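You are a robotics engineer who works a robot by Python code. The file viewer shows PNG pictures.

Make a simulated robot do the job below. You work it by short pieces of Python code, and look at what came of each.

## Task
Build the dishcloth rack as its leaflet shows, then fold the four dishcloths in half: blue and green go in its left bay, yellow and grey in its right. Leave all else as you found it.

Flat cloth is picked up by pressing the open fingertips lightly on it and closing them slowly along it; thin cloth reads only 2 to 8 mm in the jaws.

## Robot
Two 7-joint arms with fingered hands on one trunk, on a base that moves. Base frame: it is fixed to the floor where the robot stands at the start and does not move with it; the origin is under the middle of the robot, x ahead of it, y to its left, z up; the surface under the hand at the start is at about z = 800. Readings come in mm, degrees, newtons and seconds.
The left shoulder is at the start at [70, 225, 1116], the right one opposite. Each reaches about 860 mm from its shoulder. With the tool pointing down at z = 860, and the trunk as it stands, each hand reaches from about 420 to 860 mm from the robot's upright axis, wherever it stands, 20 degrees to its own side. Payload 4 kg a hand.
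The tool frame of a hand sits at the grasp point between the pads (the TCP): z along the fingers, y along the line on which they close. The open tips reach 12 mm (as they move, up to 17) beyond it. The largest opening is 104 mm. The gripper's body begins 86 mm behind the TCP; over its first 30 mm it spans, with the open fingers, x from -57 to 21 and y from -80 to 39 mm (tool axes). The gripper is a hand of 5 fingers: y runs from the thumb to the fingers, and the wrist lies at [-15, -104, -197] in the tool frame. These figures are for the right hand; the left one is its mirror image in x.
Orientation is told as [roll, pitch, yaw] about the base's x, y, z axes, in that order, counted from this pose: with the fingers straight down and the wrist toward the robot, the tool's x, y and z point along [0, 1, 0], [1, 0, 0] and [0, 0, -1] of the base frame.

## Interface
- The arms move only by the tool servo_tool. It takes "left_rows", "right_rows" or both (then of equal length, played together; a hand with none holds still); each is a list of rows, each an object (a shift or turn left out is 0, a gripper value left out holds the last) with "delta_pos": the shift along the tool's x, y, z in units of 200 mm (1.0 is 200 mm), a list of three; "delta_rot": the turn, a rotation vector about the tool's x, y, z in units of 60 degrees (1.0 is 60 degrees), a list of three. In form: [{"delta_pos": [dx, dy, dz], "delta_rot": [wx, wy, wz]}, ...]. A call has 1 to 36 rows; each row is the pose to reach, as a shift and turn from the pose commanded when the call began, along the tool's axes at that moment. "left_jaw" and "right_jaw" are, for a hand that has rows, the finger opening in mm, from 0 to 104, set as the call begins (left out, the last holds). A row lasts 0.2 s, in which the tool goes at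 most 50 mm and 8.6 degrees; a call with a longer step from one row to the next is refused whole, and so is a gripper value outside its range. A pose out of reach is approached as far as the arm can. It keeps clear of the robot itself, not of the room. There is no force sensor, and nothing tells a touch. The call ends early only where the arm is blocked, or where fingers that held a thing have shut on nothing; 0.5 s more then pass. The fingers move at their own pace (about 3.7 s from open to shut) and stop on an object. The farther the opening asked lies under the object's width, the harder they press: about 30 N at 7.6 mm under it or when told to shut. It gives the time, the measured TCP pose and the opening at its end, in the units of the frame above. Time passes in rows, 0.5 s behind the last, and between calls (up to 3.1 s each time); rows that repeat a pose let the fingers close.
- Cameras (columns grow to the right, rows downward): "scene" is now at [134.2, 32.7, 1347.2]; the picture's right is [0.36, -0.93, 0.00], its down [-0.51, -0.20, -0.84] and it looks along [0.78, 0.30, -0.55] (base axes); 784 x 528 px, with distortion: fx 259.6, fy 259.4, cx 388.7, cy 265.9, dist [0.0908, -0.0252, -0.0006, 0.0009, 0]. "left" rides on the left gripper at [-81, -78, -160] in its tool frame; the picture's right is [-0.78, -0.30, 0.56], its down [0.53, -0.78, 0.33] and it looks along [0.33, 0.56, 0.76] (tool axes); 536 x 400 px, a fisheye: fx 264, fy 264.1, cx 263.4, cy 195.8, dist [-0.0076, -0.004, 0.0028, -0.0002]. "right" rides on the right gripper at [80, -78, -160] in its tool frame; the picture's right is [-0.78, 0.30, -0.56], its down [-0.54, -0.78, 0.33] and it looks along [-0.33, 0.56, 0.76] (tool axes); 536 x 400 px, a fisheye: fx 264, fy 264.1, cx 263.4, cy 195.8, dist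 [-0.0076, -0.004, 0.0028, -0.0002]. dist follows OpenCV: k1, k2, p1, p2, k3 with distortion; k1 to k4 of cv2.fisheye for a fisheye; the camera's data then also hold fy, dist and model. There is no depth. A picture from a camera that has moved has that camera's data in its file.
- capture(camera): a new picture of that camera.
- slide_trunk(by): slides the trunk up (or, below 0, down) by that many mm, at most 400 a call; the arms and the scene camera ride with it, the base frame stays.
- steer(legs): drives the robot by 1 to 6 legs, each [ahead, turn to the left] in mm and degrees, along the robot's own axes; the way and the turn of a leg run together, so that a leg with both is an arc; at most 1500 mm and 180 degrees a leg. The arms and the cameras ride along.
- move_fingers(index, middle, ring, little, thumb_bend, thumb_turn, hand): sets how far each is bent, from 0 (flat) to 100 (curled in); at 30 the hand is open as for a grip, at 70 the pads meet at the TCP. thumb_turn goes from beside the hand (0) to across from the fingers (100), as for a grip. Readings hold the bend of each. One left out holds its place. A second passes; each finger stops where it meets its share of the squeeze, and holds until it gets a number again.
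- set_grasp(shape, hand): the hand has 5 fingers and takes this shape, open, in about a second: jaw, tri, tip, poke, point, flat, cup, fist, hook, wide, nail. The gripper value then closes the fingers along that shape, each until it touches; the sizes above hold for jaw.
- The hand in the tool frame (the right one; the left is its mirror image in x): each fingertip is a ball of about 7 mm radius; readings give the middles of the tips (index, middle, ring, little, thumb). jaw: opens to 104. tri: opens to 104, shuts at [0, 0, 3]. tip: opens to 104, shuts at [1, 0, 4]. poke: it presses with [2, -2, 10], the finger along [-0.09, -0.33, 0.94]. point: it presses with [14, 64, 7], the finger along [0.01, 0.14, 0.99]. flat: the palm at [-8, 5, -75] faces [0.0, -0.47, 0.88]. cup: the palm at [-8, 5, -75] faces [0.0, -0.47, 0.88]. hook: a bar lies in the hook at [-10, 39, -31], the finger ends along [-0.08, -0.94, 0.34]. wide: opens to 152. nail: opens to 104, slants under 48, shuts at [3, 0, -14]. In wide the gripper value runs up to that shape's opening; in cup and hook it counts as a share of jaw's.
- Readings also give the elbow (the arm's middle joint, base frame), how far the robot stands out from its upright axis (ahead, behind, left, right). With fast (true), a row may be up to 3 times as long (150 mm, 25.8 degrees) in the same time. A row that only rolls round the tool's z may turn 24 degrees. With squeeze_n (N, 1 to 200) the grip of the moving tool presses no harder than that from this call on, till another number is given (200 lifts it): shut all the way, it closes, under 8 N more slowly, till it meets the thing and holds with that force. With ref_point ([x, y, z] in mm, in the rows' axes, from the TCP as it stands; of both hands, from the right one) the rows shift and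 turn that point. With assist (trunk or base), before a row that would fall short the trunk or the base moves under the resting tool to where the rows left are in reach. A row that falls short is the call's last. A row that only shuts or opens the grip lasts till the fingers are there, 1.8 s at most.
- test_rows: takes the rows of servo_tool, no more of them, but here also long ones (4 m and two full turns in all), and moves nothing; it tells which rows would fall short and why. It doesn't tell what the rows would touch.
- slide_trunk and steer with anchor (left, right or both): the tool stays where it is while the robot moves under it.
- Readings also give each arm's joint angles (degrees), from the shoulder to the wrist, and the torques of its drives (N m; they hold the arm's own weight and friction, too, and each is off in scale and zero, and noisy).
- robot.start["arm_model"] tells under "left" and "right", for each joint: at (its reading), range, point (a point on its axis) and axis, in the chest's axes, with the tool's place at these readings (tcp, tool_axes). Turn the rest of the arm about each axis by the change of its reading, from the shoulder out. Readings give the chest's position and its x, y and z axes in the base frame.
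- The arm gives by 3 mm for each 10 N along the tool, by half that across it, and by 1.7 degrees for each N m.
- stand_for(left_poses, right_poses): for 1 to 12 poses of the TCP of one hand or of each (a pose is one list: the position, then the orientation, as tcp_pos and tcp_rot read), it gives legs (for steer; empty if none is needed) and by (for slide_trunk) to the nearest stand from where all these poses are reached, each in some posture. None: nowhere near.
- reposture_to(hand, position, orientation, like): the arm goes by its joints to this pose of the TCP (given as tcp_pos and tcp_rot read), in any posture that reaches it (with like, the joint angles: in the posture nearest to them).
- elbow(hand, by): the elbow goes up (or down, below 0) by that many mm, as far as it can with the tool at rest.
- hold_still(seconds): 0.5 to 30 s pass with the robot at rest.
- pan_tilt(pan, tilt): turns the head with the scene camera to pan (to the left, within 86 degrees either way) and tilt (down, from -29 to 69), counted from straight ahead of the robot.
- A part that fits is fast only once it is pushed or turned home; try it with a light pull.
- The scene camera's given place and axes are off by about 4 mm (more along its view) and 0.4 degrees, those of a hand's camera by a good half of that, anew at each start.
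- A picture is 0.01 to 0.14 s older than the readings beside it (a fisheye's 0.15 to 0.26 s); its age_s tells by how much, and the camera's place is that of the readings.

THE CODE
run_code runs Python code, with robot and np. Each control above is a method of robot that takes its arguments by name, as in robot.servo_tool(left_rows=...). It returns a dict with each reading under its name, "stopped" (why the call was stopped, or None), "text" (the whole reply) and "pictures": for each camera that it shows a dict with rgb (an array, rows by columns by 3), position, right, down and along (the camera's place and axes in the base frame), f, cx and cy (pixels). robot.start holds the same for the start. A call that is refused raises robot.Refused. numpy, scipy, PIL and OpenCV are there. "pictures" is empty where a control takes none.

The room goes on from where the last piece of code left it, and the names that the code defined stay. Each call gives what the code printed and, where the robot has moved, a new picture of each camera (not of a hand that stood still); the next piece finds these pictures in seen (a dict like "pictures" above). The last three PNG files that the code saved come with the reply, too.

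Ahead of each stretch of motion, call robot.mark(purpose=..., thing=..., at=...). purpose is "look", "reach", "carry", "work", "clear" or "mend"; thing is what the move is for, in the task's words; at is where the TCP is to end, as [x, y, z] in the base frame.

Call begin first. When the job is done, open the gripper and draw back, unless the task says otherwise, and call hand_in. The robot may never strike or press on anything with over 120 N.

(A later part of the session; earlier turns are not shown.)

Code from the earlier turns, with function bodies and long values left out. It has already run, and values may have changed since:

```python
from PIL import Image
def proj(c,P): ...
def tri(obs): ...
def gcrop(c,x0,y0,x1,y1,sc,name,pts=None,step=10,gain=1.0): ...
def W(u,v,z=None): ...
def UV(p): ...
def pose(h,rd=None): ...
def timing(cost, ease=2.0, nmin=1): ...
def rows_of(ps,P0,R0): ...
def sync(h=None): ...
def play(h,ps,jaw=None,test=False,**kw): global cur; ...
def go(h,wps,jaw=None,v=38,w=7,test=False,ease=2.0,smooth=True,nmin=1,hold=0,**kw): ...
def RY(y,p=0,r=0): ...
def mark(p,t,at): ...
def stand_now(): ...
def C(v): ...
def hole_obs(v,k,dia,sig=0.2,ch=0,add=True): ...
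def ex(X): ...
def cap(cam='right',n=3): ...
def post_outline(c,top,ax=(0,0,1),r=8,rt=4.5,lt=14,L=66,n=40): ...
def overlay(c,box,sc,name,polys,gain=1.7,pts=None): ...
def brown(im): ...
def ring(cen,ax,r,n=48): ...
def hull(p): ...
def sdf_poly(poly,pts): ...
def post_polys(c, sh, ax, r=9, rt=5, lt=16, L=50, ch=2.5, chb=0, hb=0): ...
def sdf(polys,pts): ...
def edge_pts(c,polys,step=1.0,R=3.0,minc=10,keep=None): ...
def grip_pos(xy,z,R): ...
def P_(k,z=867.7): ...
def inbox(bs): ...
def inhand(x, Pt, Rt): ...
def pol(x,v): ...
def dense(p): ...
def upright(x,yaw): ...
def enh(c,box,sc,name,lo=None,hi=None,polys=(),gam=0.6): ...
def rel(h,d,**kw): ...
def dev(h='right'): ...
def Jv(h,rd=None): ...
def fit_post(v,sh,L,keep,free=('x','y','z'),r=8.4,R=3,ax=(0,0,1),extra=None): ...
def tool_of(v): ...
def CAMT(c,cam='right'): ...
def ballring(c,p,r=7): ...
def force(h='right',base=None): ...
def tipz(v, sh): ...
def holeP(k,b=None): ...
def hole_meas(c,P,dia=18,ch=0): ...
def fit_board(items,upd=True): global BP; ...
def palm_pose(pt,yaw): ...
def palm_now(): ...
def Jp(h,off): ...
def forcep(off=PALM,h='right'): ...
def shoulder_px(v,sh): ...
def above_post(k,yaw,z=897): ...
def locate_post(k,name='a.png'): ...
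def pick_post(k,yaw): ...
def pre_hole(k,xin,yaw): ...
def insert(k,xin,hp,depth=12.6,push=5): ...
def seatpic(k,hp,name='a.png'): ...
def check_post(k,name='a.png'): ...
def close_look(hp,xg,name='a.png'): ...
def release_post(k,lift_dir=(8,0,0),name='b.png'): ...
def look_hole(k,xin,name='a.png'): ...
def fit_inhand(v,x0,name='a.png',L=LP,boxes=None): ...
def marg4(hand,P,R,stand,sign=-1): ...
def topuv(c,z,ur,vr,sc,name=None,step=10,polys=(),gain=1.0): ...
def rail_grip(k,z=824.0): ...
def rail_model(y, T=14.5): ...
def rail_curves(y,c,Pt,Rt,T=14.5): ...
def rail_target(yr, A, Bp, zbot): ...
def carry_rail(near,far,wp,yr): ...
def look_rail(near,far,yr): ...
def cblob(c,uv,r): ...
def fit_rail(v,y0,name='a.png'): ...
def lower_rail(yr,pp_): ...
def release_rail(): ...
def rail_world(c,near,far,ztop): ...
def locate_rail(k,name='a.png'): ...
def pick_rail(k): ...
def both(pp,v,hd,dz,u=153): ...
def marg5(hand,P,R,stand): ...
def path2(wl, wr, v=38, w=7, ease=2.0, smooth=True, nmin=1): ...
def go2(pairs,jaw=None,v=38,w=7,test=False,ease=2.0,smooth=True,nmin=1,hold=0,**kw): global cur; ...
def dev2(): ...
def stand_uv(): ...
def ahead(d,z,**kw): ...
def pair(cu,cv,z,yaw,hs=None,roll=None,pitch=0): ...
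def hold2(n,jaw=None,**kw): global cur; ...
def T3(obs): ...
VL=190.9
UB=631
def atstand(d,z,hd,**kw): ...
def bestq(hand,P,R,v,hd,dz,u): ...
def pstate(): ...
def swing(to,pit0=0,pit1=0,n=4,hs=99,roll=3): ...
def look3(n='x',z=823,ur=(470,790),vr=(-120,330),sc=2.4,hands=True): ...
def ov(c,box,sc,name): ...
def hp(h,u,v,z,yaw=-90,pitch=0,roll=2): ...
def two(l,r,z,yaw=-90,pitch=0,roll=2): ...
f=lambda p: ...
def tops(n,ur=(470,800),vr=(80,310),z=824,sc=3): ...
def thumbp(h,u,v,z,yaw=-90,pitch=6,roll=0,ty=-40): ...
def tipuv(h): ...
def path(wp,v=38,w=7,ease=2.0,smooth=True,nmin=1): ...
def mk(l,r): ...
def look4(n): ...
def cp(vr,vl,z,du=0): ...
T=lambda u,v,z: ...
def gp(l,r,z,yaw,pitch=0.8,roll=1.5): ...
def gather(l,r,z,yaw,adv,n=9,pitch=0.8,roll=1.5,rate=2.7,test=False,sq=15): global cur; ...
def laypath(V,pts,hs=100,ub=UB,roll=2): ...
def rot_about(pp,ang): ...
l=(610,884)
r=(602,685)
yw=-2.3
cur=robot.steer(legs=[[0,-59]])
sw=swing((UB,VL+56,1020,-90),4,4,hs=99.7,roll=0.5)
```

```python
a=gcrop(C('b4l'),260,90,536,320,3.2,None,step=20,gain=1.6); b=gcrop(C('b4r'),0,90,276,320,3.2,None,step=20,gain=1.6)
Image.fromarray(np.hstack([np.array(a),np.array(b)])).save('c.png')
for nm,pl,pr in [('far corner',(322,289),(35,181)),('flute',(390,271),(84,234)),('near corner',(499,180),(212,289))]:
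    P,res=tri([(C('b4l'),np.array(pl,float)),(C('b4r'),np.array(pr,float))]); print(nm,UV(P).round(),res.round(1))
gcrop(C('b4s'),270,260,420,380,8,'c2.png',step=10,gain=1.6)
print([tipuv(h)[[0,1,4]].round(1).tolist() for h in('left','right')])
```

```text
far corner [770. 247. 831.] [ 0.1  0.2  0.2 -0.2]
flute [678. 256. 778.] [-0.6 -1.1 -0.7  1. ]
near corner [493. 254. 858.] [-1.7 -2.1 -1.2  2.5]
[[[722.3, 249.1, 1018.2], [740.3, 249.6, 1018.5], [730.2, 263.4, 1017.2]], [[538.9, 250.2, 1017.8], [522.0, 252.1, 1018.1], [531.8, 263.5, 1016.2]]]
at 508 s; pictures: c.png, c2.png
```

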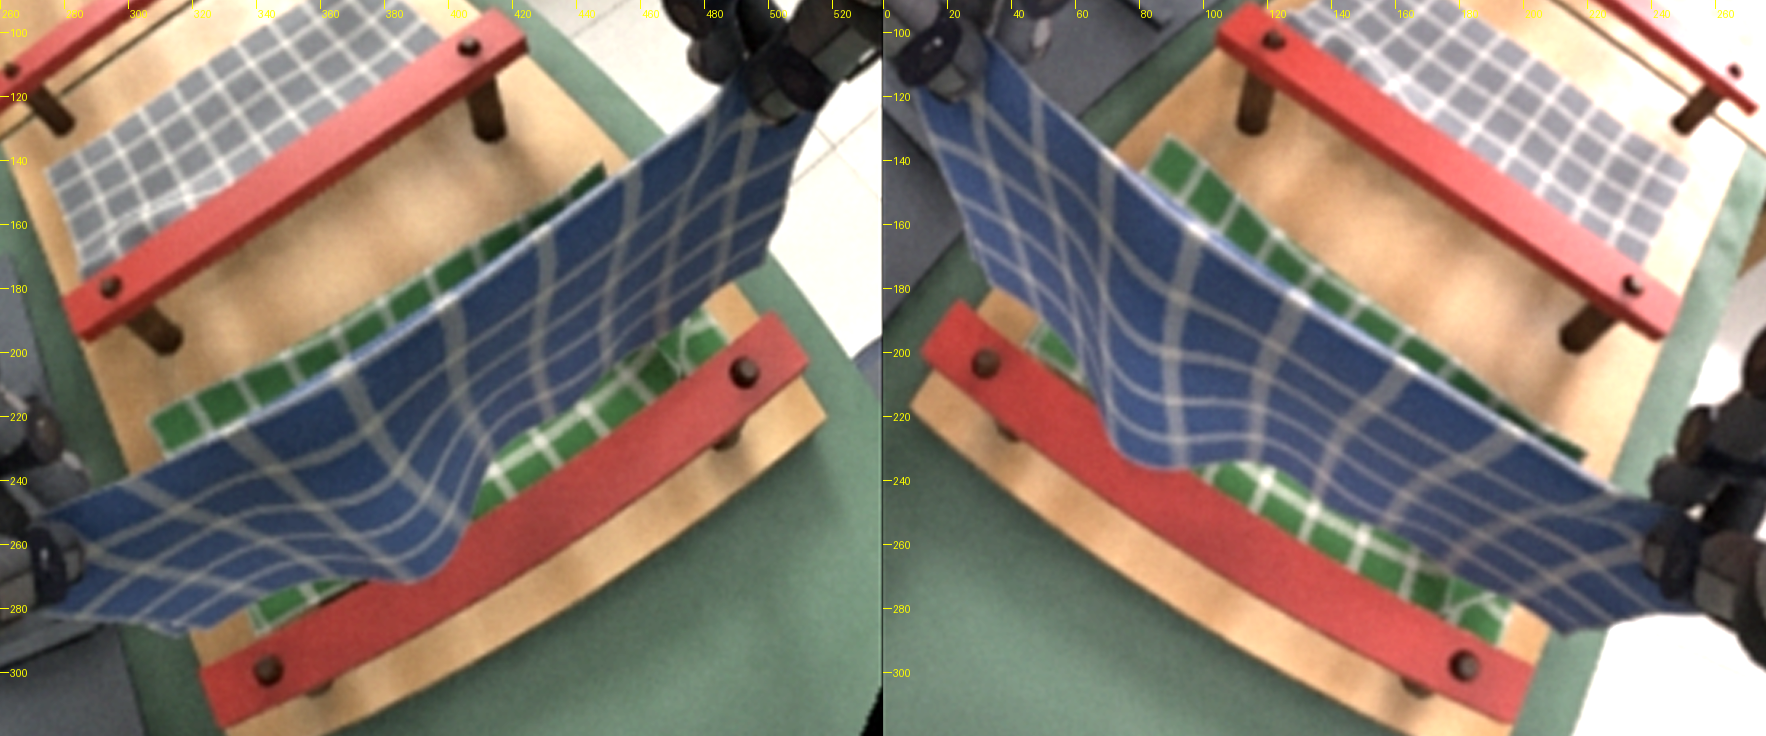

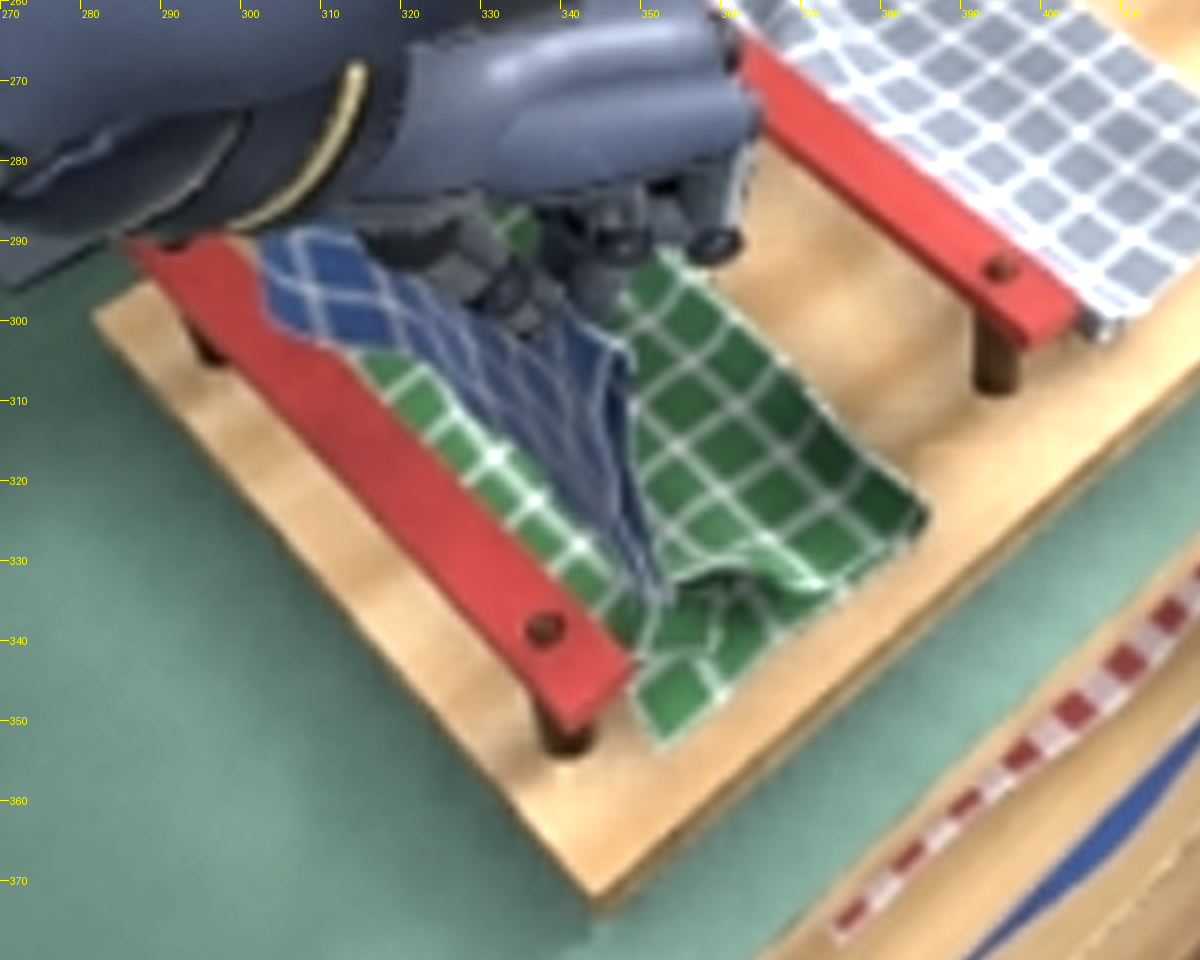

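```python
tops('b4',ur=(470,800),vr=(130,330),z=903,sc=3)
for ro in (0.5,2):
    print(ro,[both(p,496,-36.9,100,u=141) for p in laypath(VL,[(44,1005,4),(48,965,4),(50,930,8),(12,893,14),(-22,873,18),(-42,865,20)],roll=ro)])
```

```text
0.5 [' 59/ 13', ' 60/ 14', ' 60/ 11', ' 62/ 11', ' 56/ 13', ' 53/ 14']
2 [' 60/ 14', ' 61/ 15', ' 61/ 11', ' 61/ 11', ' 56/ 13', ' 52/ 14']
at 508 s; pictures: t.png
```

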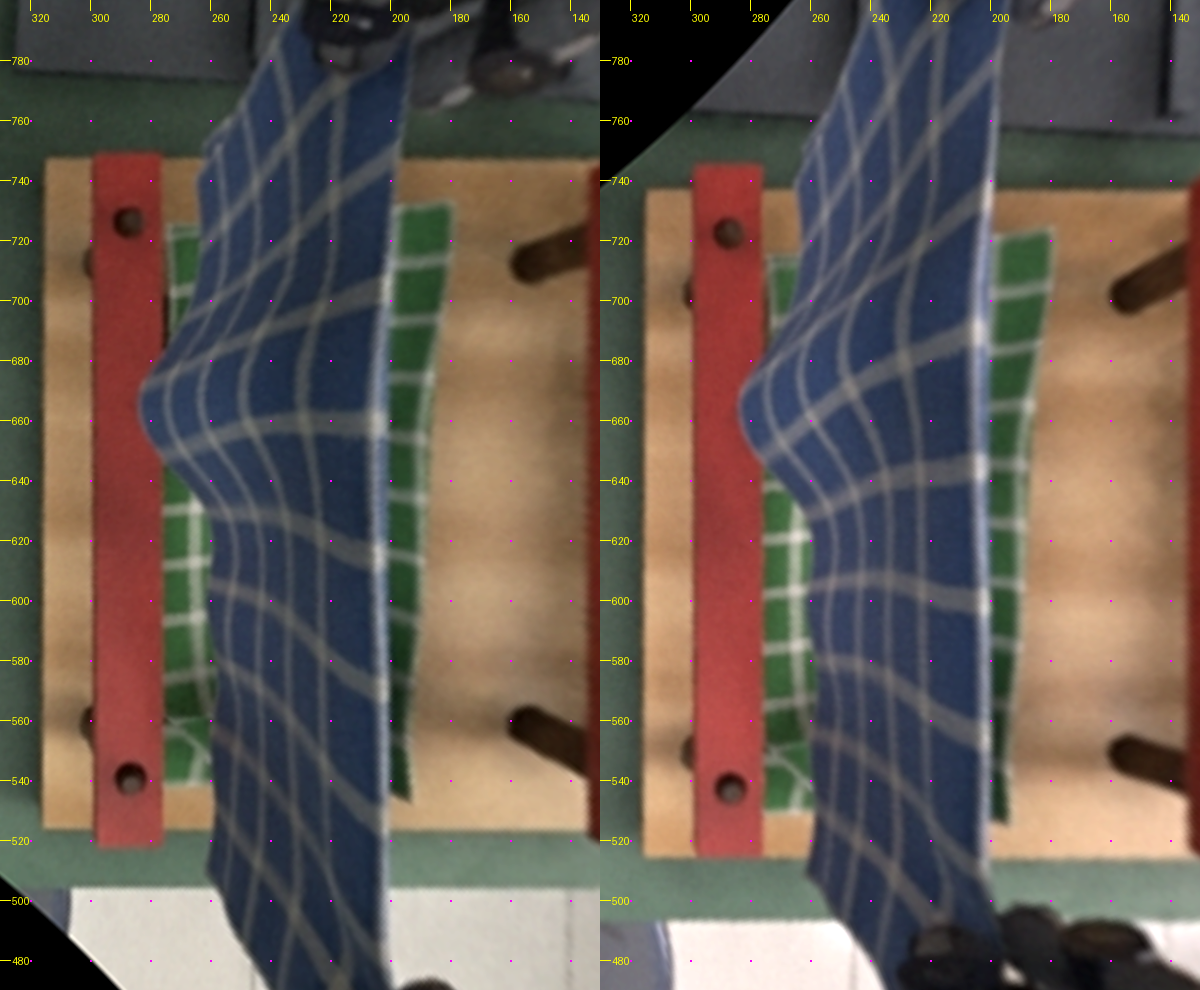

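```python
lp=laypath(VL,[(40,1002,4),(40,980,4),(51,948,6),(46,926,9),(12,892,14),(-22,873,18),(-42,865,20)],hs=99.7,roll=1)
mark('work','blue dishcloth',W(UB,VL-42,865))
if go2(lp,test=True): go2(lp,v=14,w=4)
print(cur['left_grip_width'],cur['right_grip_width'],pstate())
look3('b5',z=828); tops('b5',ur=(470,800),vr=(80,310),z=830,sc=3)
```

```text
every row is in reach
0.4 0.0 (array([631. , 148.9, 865. , -90. ]), np.float64(99.7000000000001))
at 512 s; pictures: scene, right, left, h.png, t.png
```

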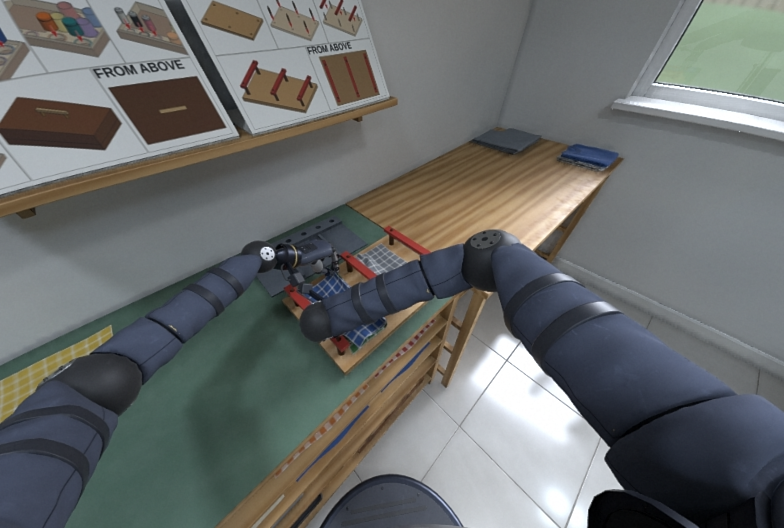

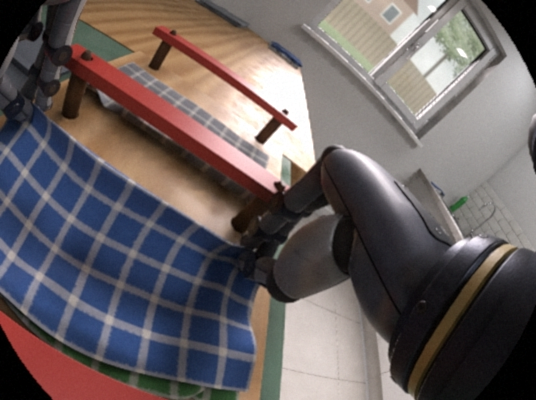

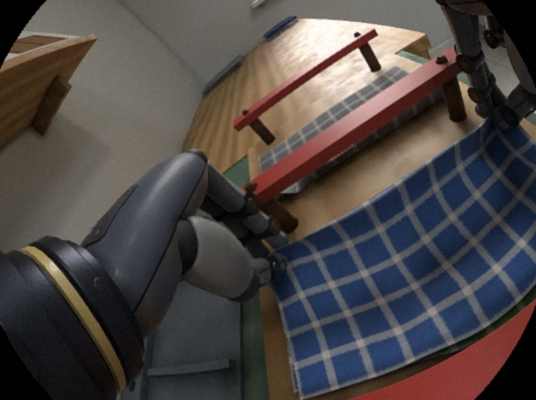

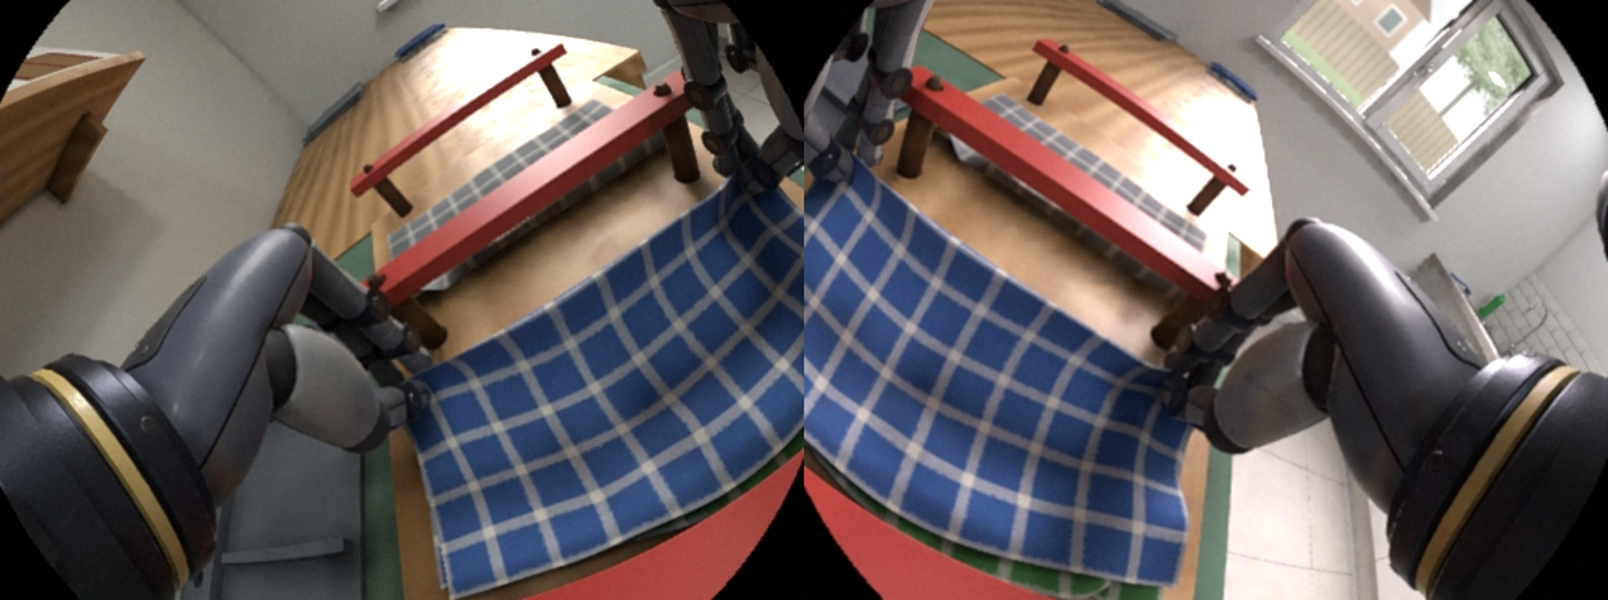

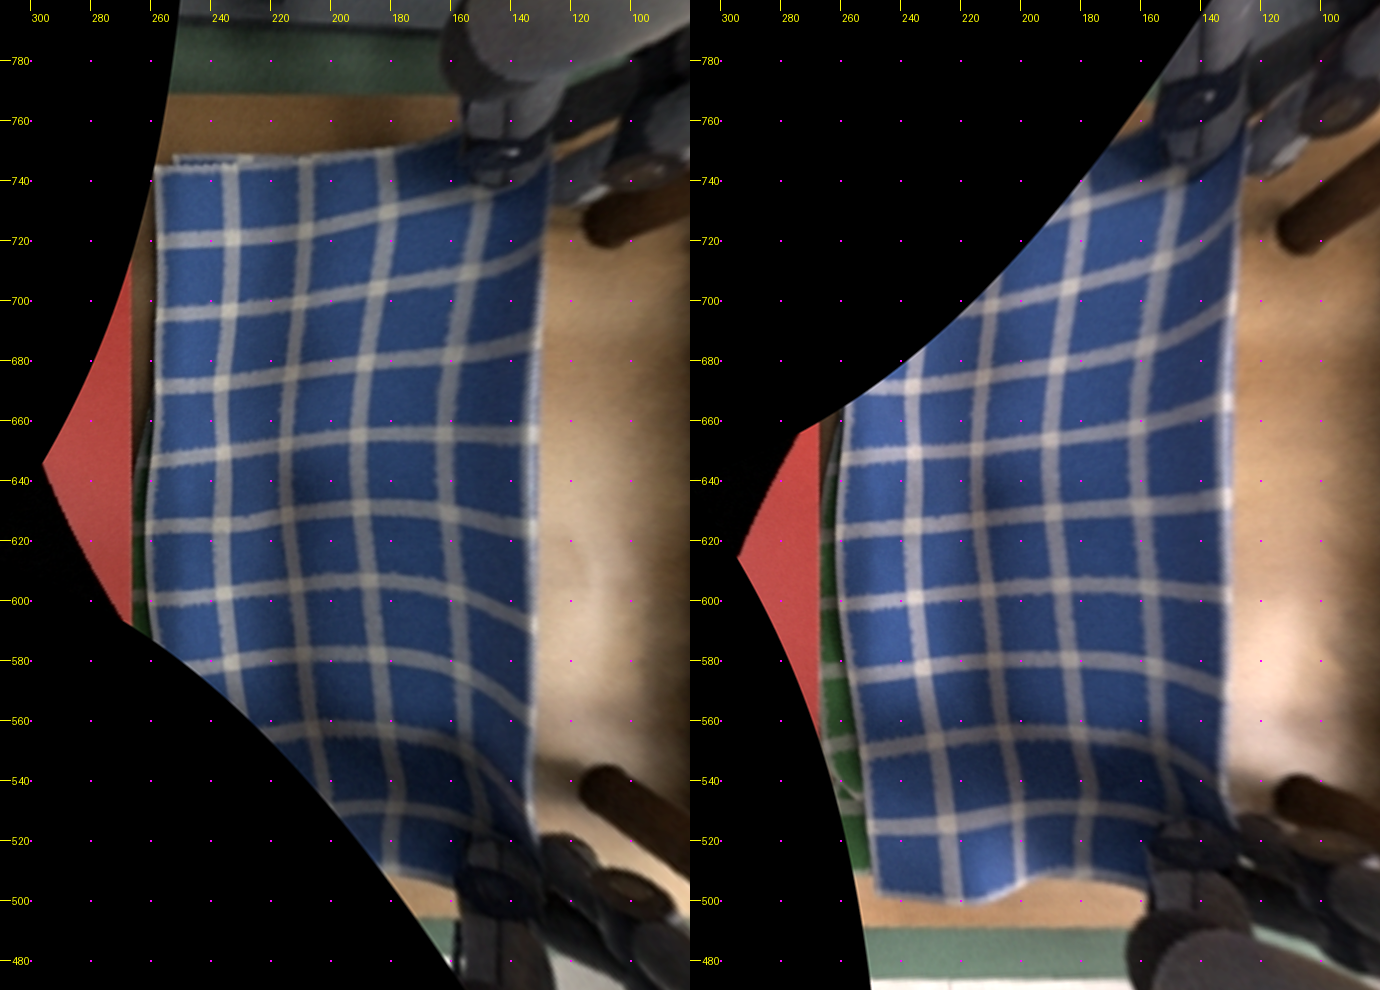

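```python
mark('clear','blue dishcloth',W(UB,VL-10,940))
go2(laypath(VL,[(-34,865,20)],hs=99.7,roll=1),jaw=26,nmin=5)
go2(laypath(VL,[(-31,890,16),(-10,940,6)],hs=99.7,roll=1),v=22)
print(cur['left_grip_width'],cur['right_grip_width'],pstate())
look3('b6',z=828); tops('b6',ur=(470,800),vr=(80,310),z=832,sc=3)
```

```text
26.3 26.6 (array([631. , 180.9, 940. , -90. ]), np.float64(99.7000000000001))
at 515 s; pictures: scene, right, left, h.png, t.png
```

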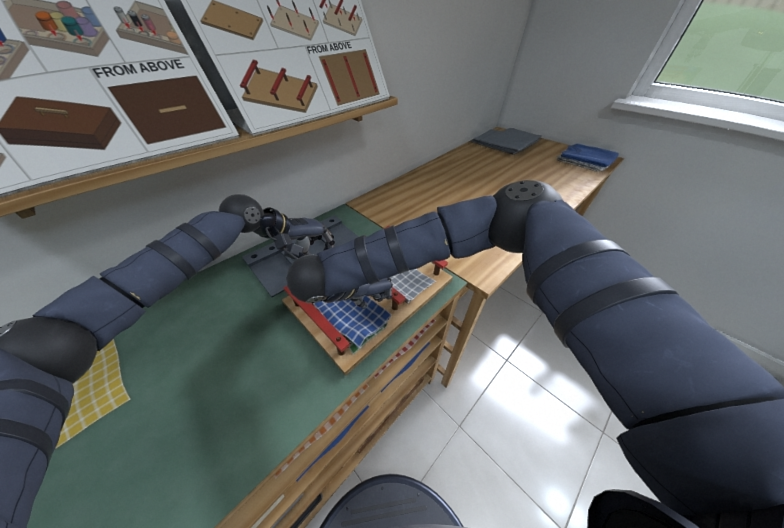

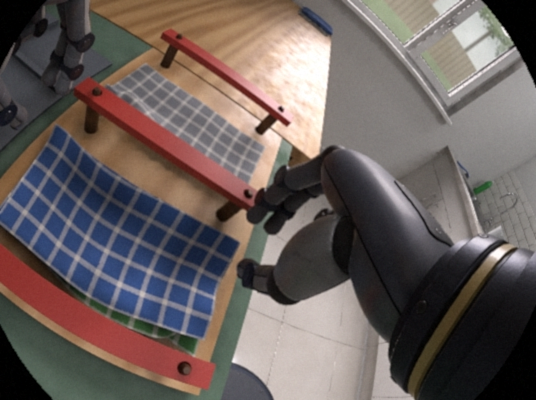

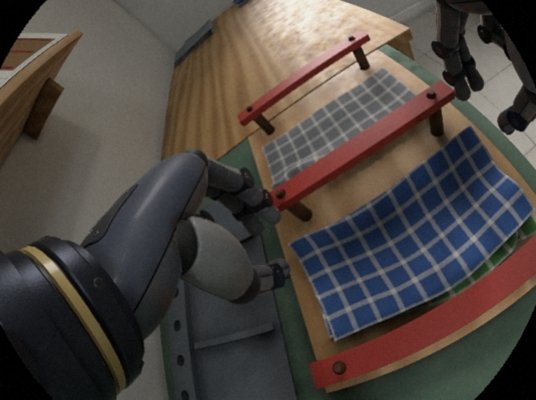

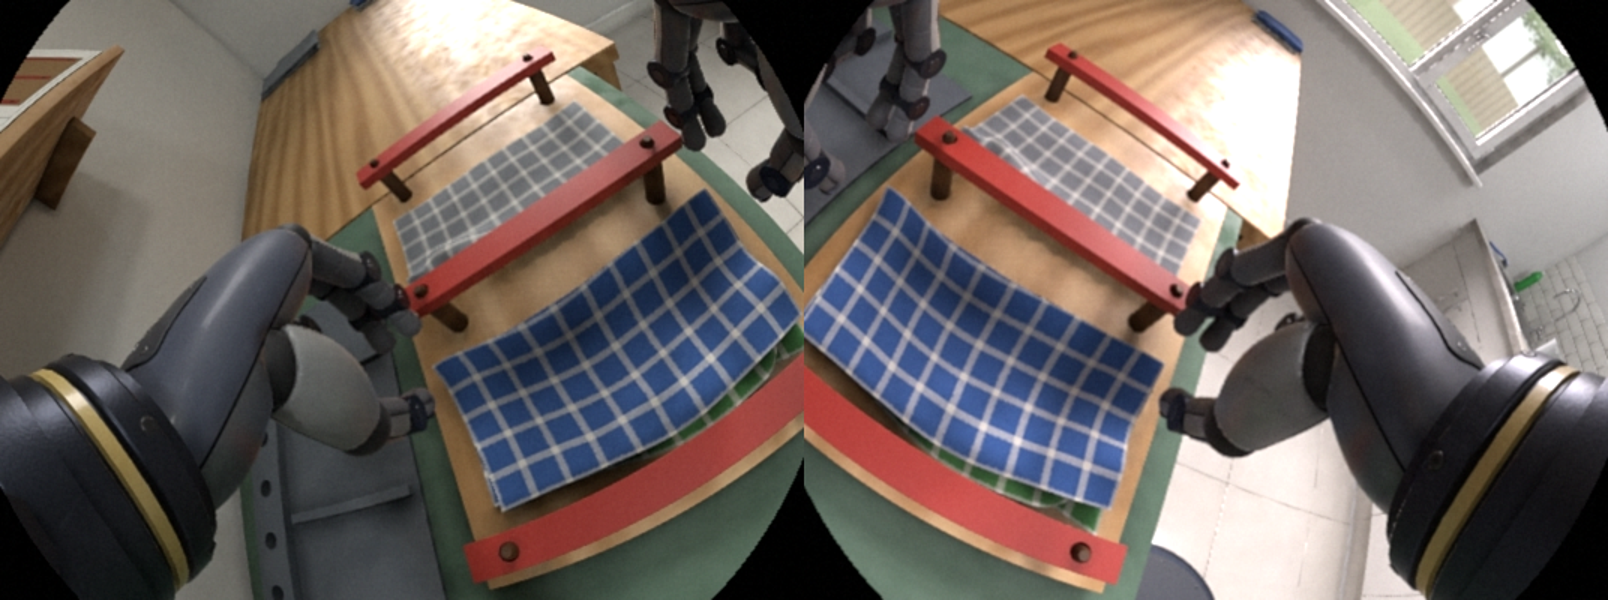

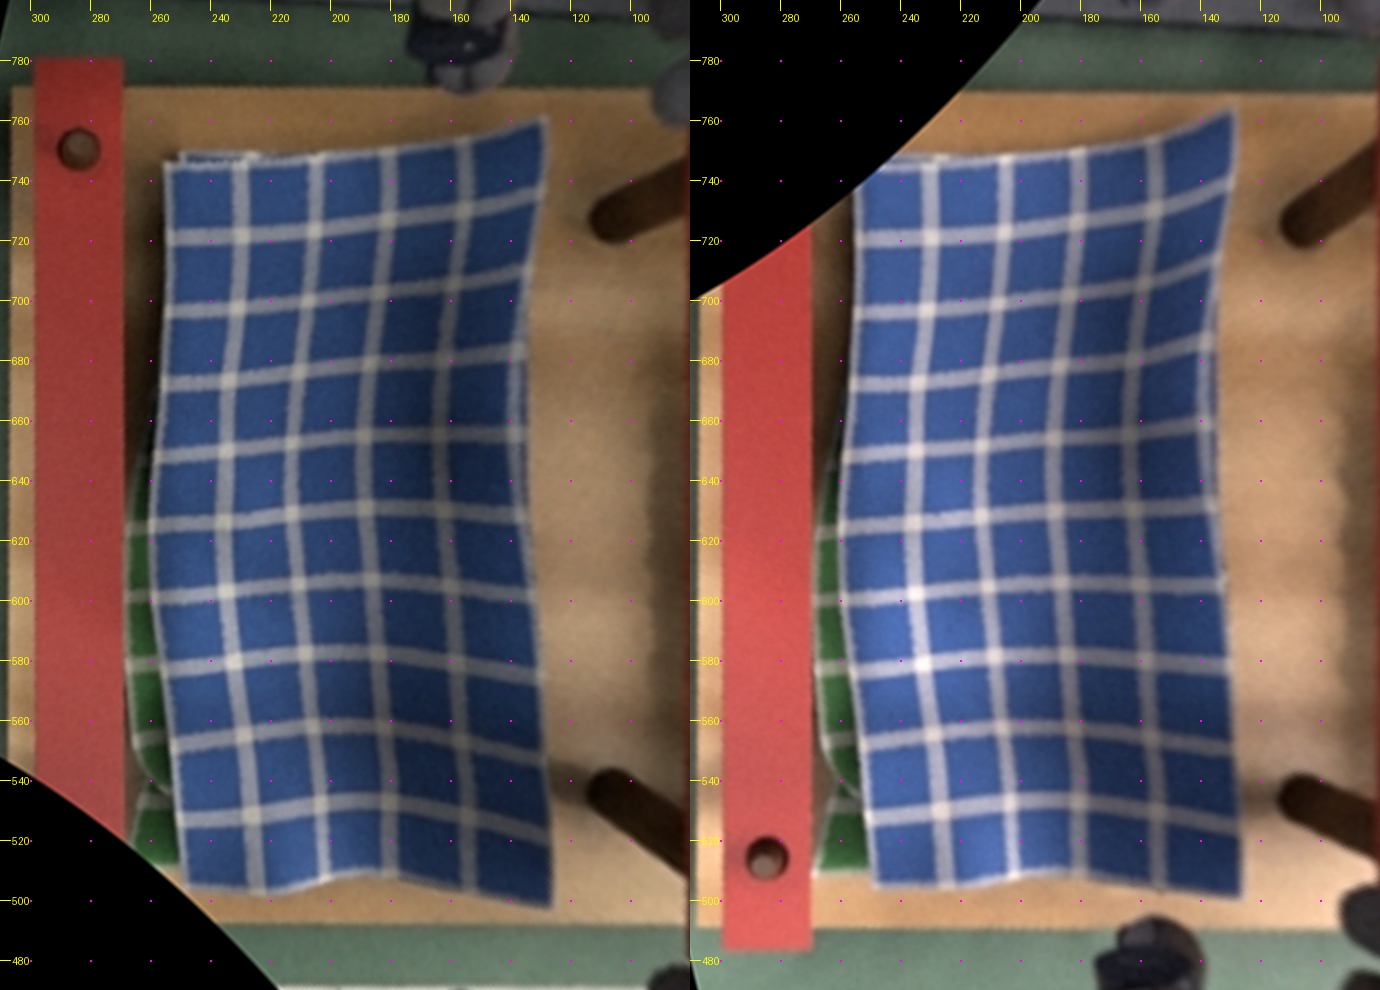

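```python
gcrop(C('b6s'),300,280,410,370,11,'c2.png',step=10,gain=1.3)
def stereo_pt(n,pa,pb,z):
    # points given as (u,v) in the two rectified views at height z
    obs=[(C(n+'l'),proj(C(n+'l'),W(*pa,z))),(C(n+'r'),proj(C(n+'r'),W(*pb,z)))]
    P,res=tri([(c,np.array(q).reshape(2)) for c,q in obs]); return UV(P).round(1),np.abs(res).max().round(1)
for nm,a,b in [('far crease',(761,128.5),(764,129)),('near crease',(497.5,126.5),(501,126.5)),('mid crease',(655,137),(658,137)),('near free',(505,249),(504.5,249)),('mid',(630,189),(629,188.5))]:
    print(nm,stereo_pt('b6',a,b,832))
# options for yellow
for (u,v) in [(141,496),(150,600),(150,680),(150,760)]:
    for hd in (0,10,20,30):
        print((u,v),hd,[both(pair(905.3+22,782,809,-1.3,hs=100,roll=1.5,pitch=.8),v,hd,dz,u=u) for dz in (-50,0,50,100)])
```

```text
far crease (array([754.3, 137.9, 848.1]), np.float64(0.2))
near crease (array([509. , 137.6, 851.2]), np.float64(0.0))
mid crease (array([654.9, 145.6, 848. ]), np.float64(0.0))
near free (array([503.3, 248.7, 829. ]), np.float64(0.0))
mid (array([629.5, 186.7, 826.1]), np.float64(0.2))
(141, 496) 0 ['-99/-99', '-99/-99', '-99/-99', '-99/-99']
(141, 496) 10 ['-99/-99', '-99/-99', '-99/-99', '-99/-99']
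(141, 496) 20 ['-99/-99', '-99/-99', '-99/-99', '-99/-99']
(141, 496) 30 ['-99/ 42', '-99/ 40', '-99/ 33', '-99/ 18']
(150, 600) 0 [' 40/-99', ' 35/-99', ' 27/-99', '-99/-99']
(150, 600) 10 ['-99/ 22', '-99/ 19', '-99/-99', '-99/-99']
(150, 600) 20 ['-99/ 44', '-99/ 42', '-99/ 39', '-99/ 35']
(150, 600) 30 ['-99/ 48', '-99/ 52', '-99/ 54', '-99/ 54']
(150, 680) 0 [' 43/ 14', ' 39/-99', ' 31/-99', ' 14/-99']
(150, 680) 10 ['-99/ 38', '-99/ 36', '-99/ 33', '-99/ 27']
(150, 680) 20 ['-99/ 51', '-99/ 55', '-99/ 53', '-99/ 50']
(150, 680) 30 ['-99/ 48', '-99/ 51', '-99/ 56', '-99/ 61']
(150, 760) 0 [' 35/ 30', ' 33/ 28', ' 27/ 23', '-99/-99']
(150, 760) 10 ['-99/ 50', '-99/ 49', '-99/ 46', '-99/ 41']
(150, 760) 20 ['-99/ 51', '-99/ 56', '-99/ 61', '-99/ 58']
(150, 760) 30 ['-99/ 53', '-99/ 57', '-99/ 62', '-99/ 64']
at 515 s; pictures: c2.png
```

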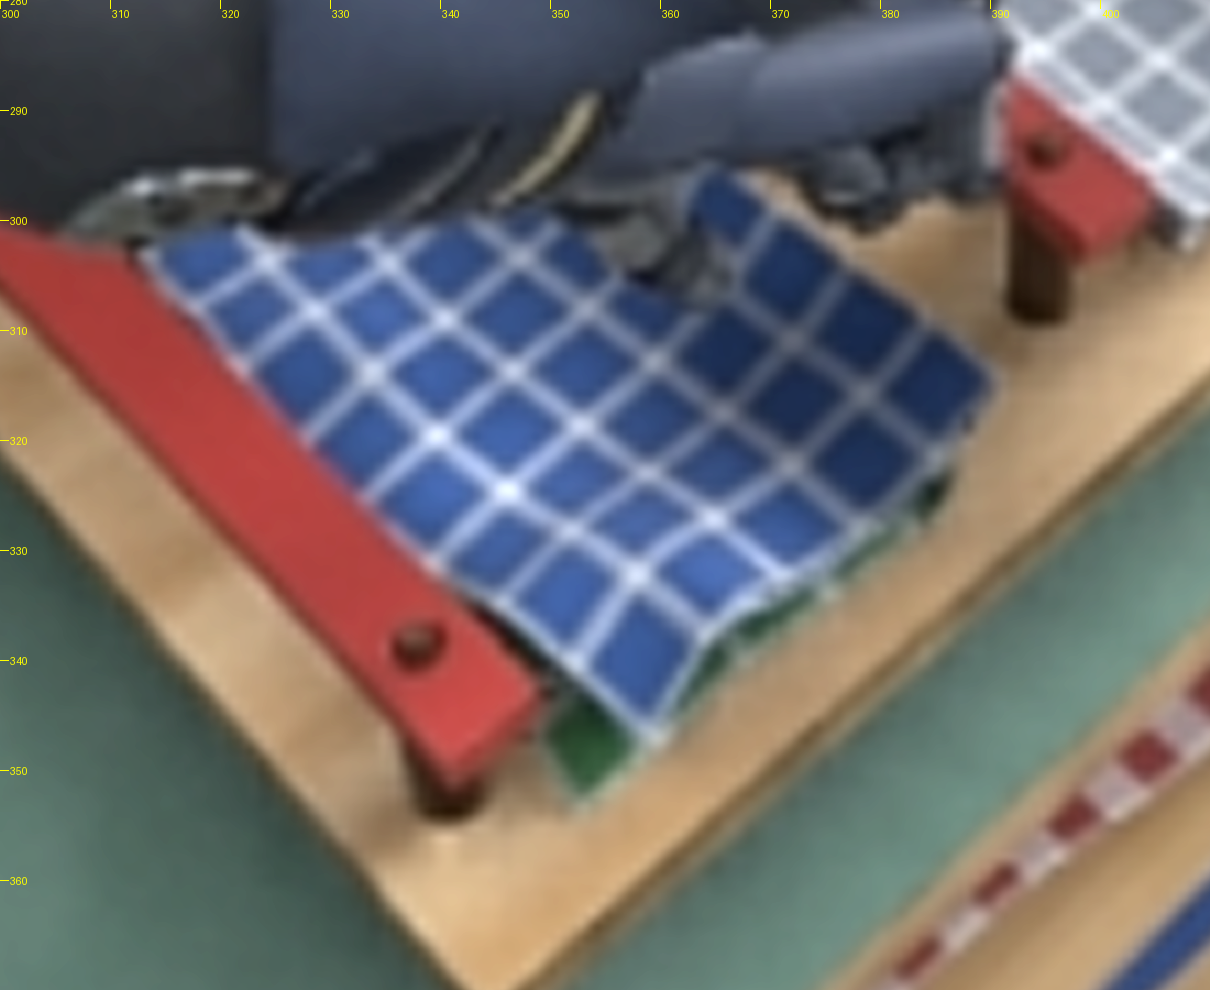

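```python
for nm,pl,pr in [('green near crease',(448.5,141),(220,232)),('green far crease',(306.5,220),(90,133))]:
    P,res=tri([(C('b4l'),np.array(pl,float)),(C('b4r'),np.array(pr,float))]); print(nm,UV(P).round(),res.round(1))
a=gcrop(C('b6l'),270,200,370,350,6,None,step=10,gain=1.7); b=gcrop(C('b6r'),170,210,270,360,6,None,step=10,gain=1.5)
Image.fromarray(np.hstack([np.array(a),np.array(b)])).save('c.png')
a=gcrop(C('b6l'),436,110,536,260,6,None,step=10,gain=1.5); b=gcrop(C('b6r'),0,110,100,260,6,None,step=10,gain=1.5)
Image.fromarray(np.hstack([np.array(a),np.array(b)])).save('c2.png')
```

```text
green near crease [506. 162. 840.] [ 0.   0.1  0.  -0.1]
green far crease [753. 136. 829.] [ 0.2  0.3  0.2 -0.3]
at 515 s; pictures: c.png, c2.png
```

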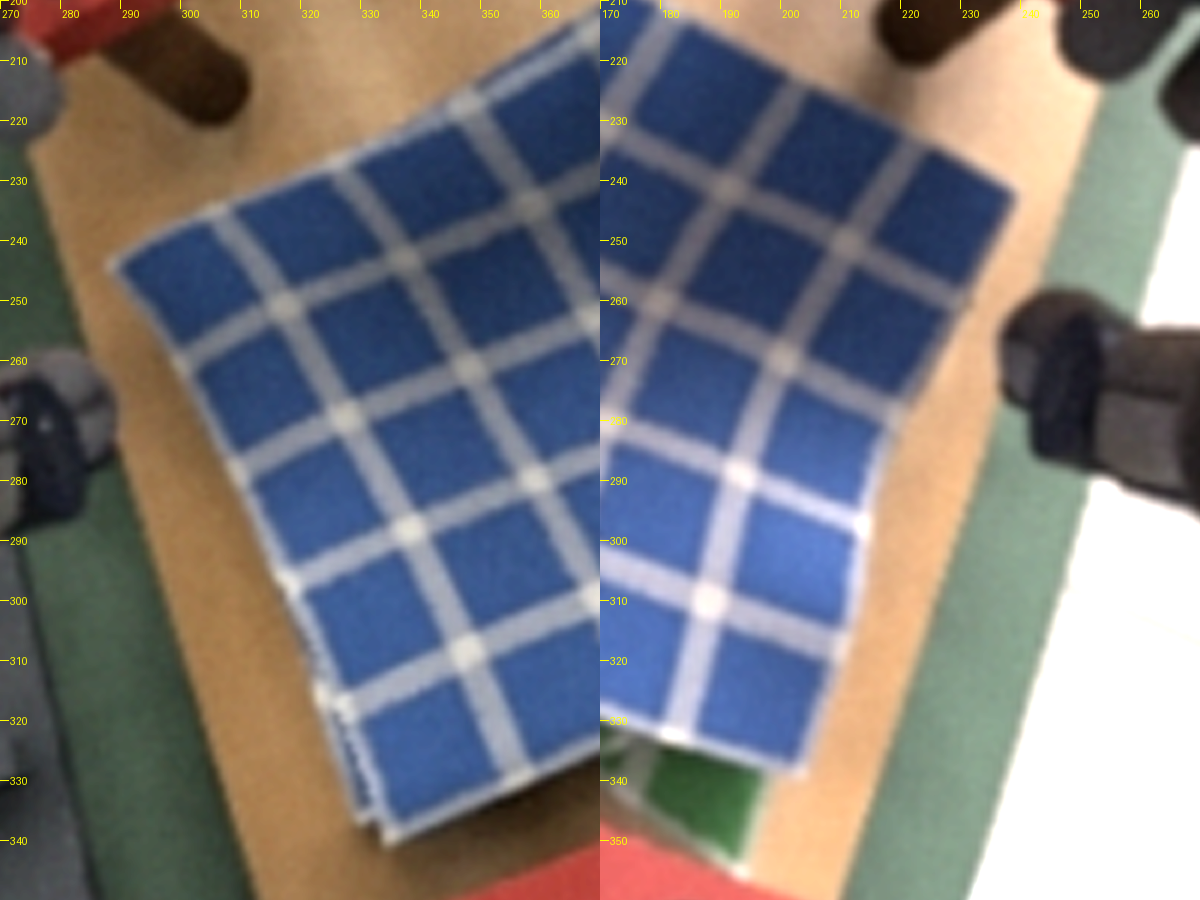

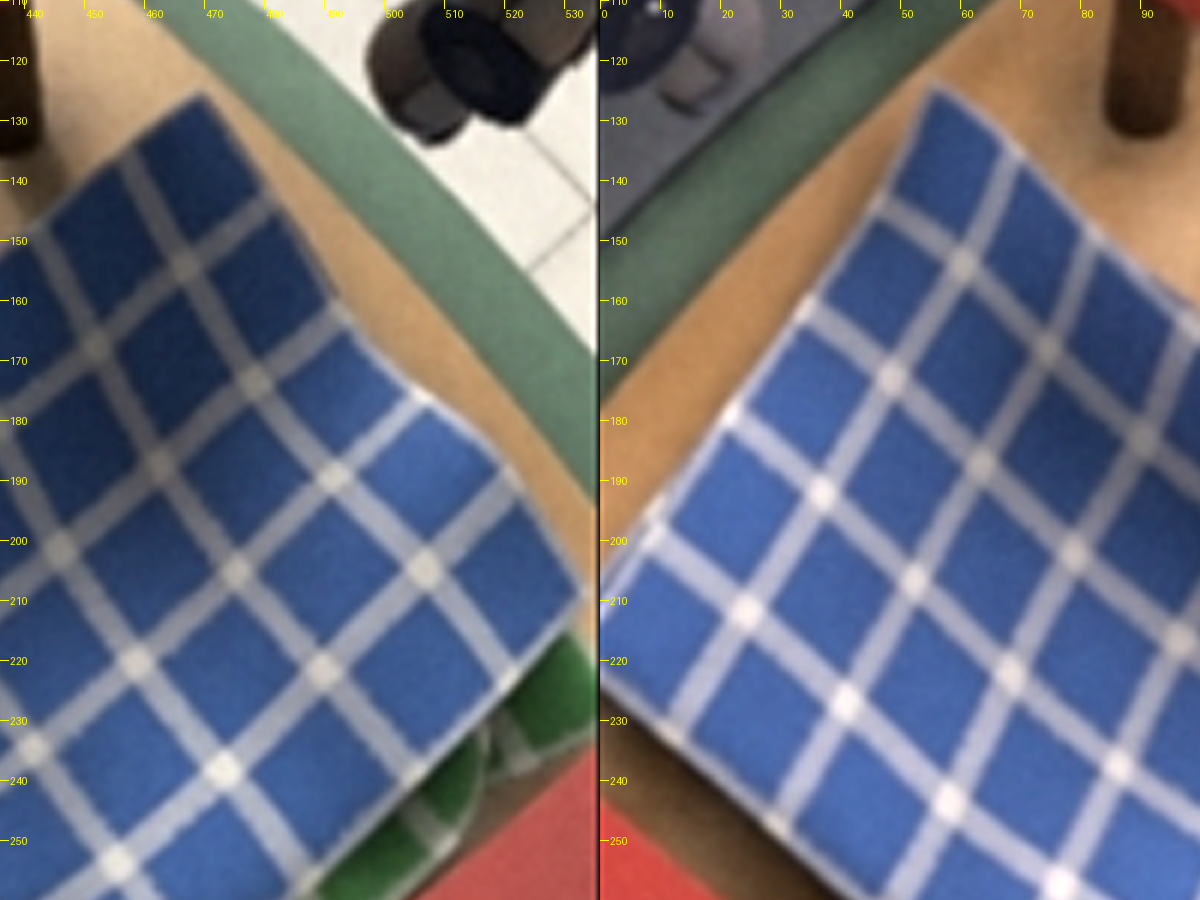

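```python
tops('b3',ur=(750,1060),vr=(630,930),z=803,sc=2.6)
def tp2(l,r,z,yaw=-1.3,pitch=5,roll=1.0): return mk(thumbp('left',*l,z,yaw,pitch,roll,ty=-28),thumbp('right',*r,z,yaw,pitch,roll,ty=-28))
for hd in (8,12,16,20):
  for dz in (50,100):
    print(hd,dz,[both(tp2((808,vl),(803,vr),807),496,hd,dz,u=141) for vl,vr in((882,682),(857,707),(845,700))],
      both(tp2((808,857),(803,707),860),496,hd,dz,u=141),both(tp2((618,822),(613,672),807),496,hd,dz,u=141),both(pair(740,747,809,-1.3,hs=100,roll=1.5,pitch=.8),496,hd,dz,u=141))
```

```text
8 50 [' 52/  8', ' 55/-99', ' 56/  0']  60/  4  34/ 22  60/ 25
8 100 [' 44/-99', ' 47/-99', ' 49/-99']  55/-99  39/ 21  66/ 23
12 50 [' 45/ 16', ' 48/  9', ' 49/ 12']  53/ 13  37/ 24  64/ 30
12 100 [' 36/ 12', ' 40/-99', ' 41/  5']  49/ 10  42/ 26  62/ 29
16 50 [' 36/ 24', ' 40/ 18', ' 41/ 20']  45/ 21  40/ 28  58/ 36
16 100 [' 24/ 21', ' 30/ 14', ' 32/ 16']  41/ 18  45/ 28  55/ 34
20 50 [' 24/ 31', ' 30/ 26', ' 32/ 27']  36/ 28  44/ 28  52/ 39
20 100 ['-99/ 28', '  8/ 22', ' 16/ 24']  31/ 26  49/ 30  49/ 39
at 515 s; pictures: t.png
```

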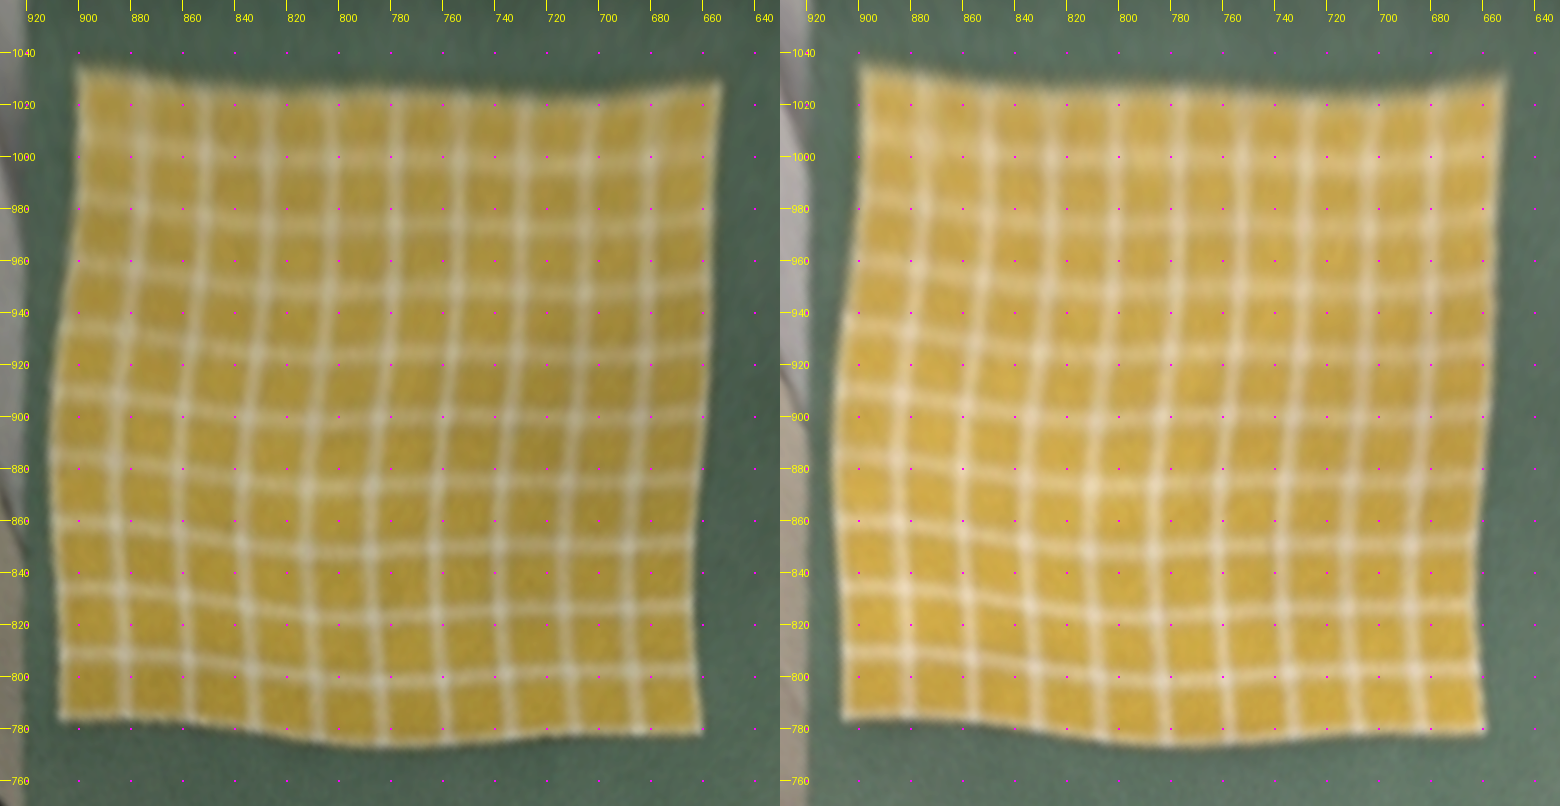

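```python
mark('reach','yellow dishcloth',W(834,783,830))
pre=rot_about(pair(660,765,945,-1.3,hs=99,roll=1,pitch=5),-55)
print({h:UV(pre[h][0]).round() for h in pre})
if go2([pre],test=True):
    go2([pre],jaw=40)
    cur=robot.steer(legs=[[0,55]]); sync(); print(cur['stopped'],stand_uv(),pstate())
    cur=robot.slide_trunk(by=-50); sync(); print(cur['stopped'],pstate())
    hv=tp2((809,882),(803,685),828)
    if go2([hv],test=True): go2([hv])
print([tipuv(h)[[0,1,4]].round(1).tolist() for h in('left','right')],cur['left_grip_width'],cur['right_grip_width'])
look3('y1',z=803,ur=(440,1060),vr=(600,960),sc=1.6)
tops('y1',ur=(750,1060),vr=(630,930),z=803,sc=2.6)
```

```text
{'left': array([742., 280., 945.]), 'right': array([577., 170., 945.])}
every row is in reach
None (np.float64(141.13953120747468), np.float64(495.57994585186196), np.float64(18.865098095841972)) (array([656.52, 771.61, 944.85,  -0.47]), np.float64(99.45272746385592))
None (array([656.27, 771.91, 895.35,  -0.25]), np.float64(99.57837365613085))
every row is in reach
[[[864.9, 872.3, 830.8], [864.9, 890.5, 830.9], [810.4, 882.4, 827.4]], [[858.4, 691.9, 831.5], [857.9, 674.3, 831.1], [803.5, 685.0, 826.3]]] 38.9 39.2
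at 524 s; pictures: scene, right, left, h.png, t.png
```

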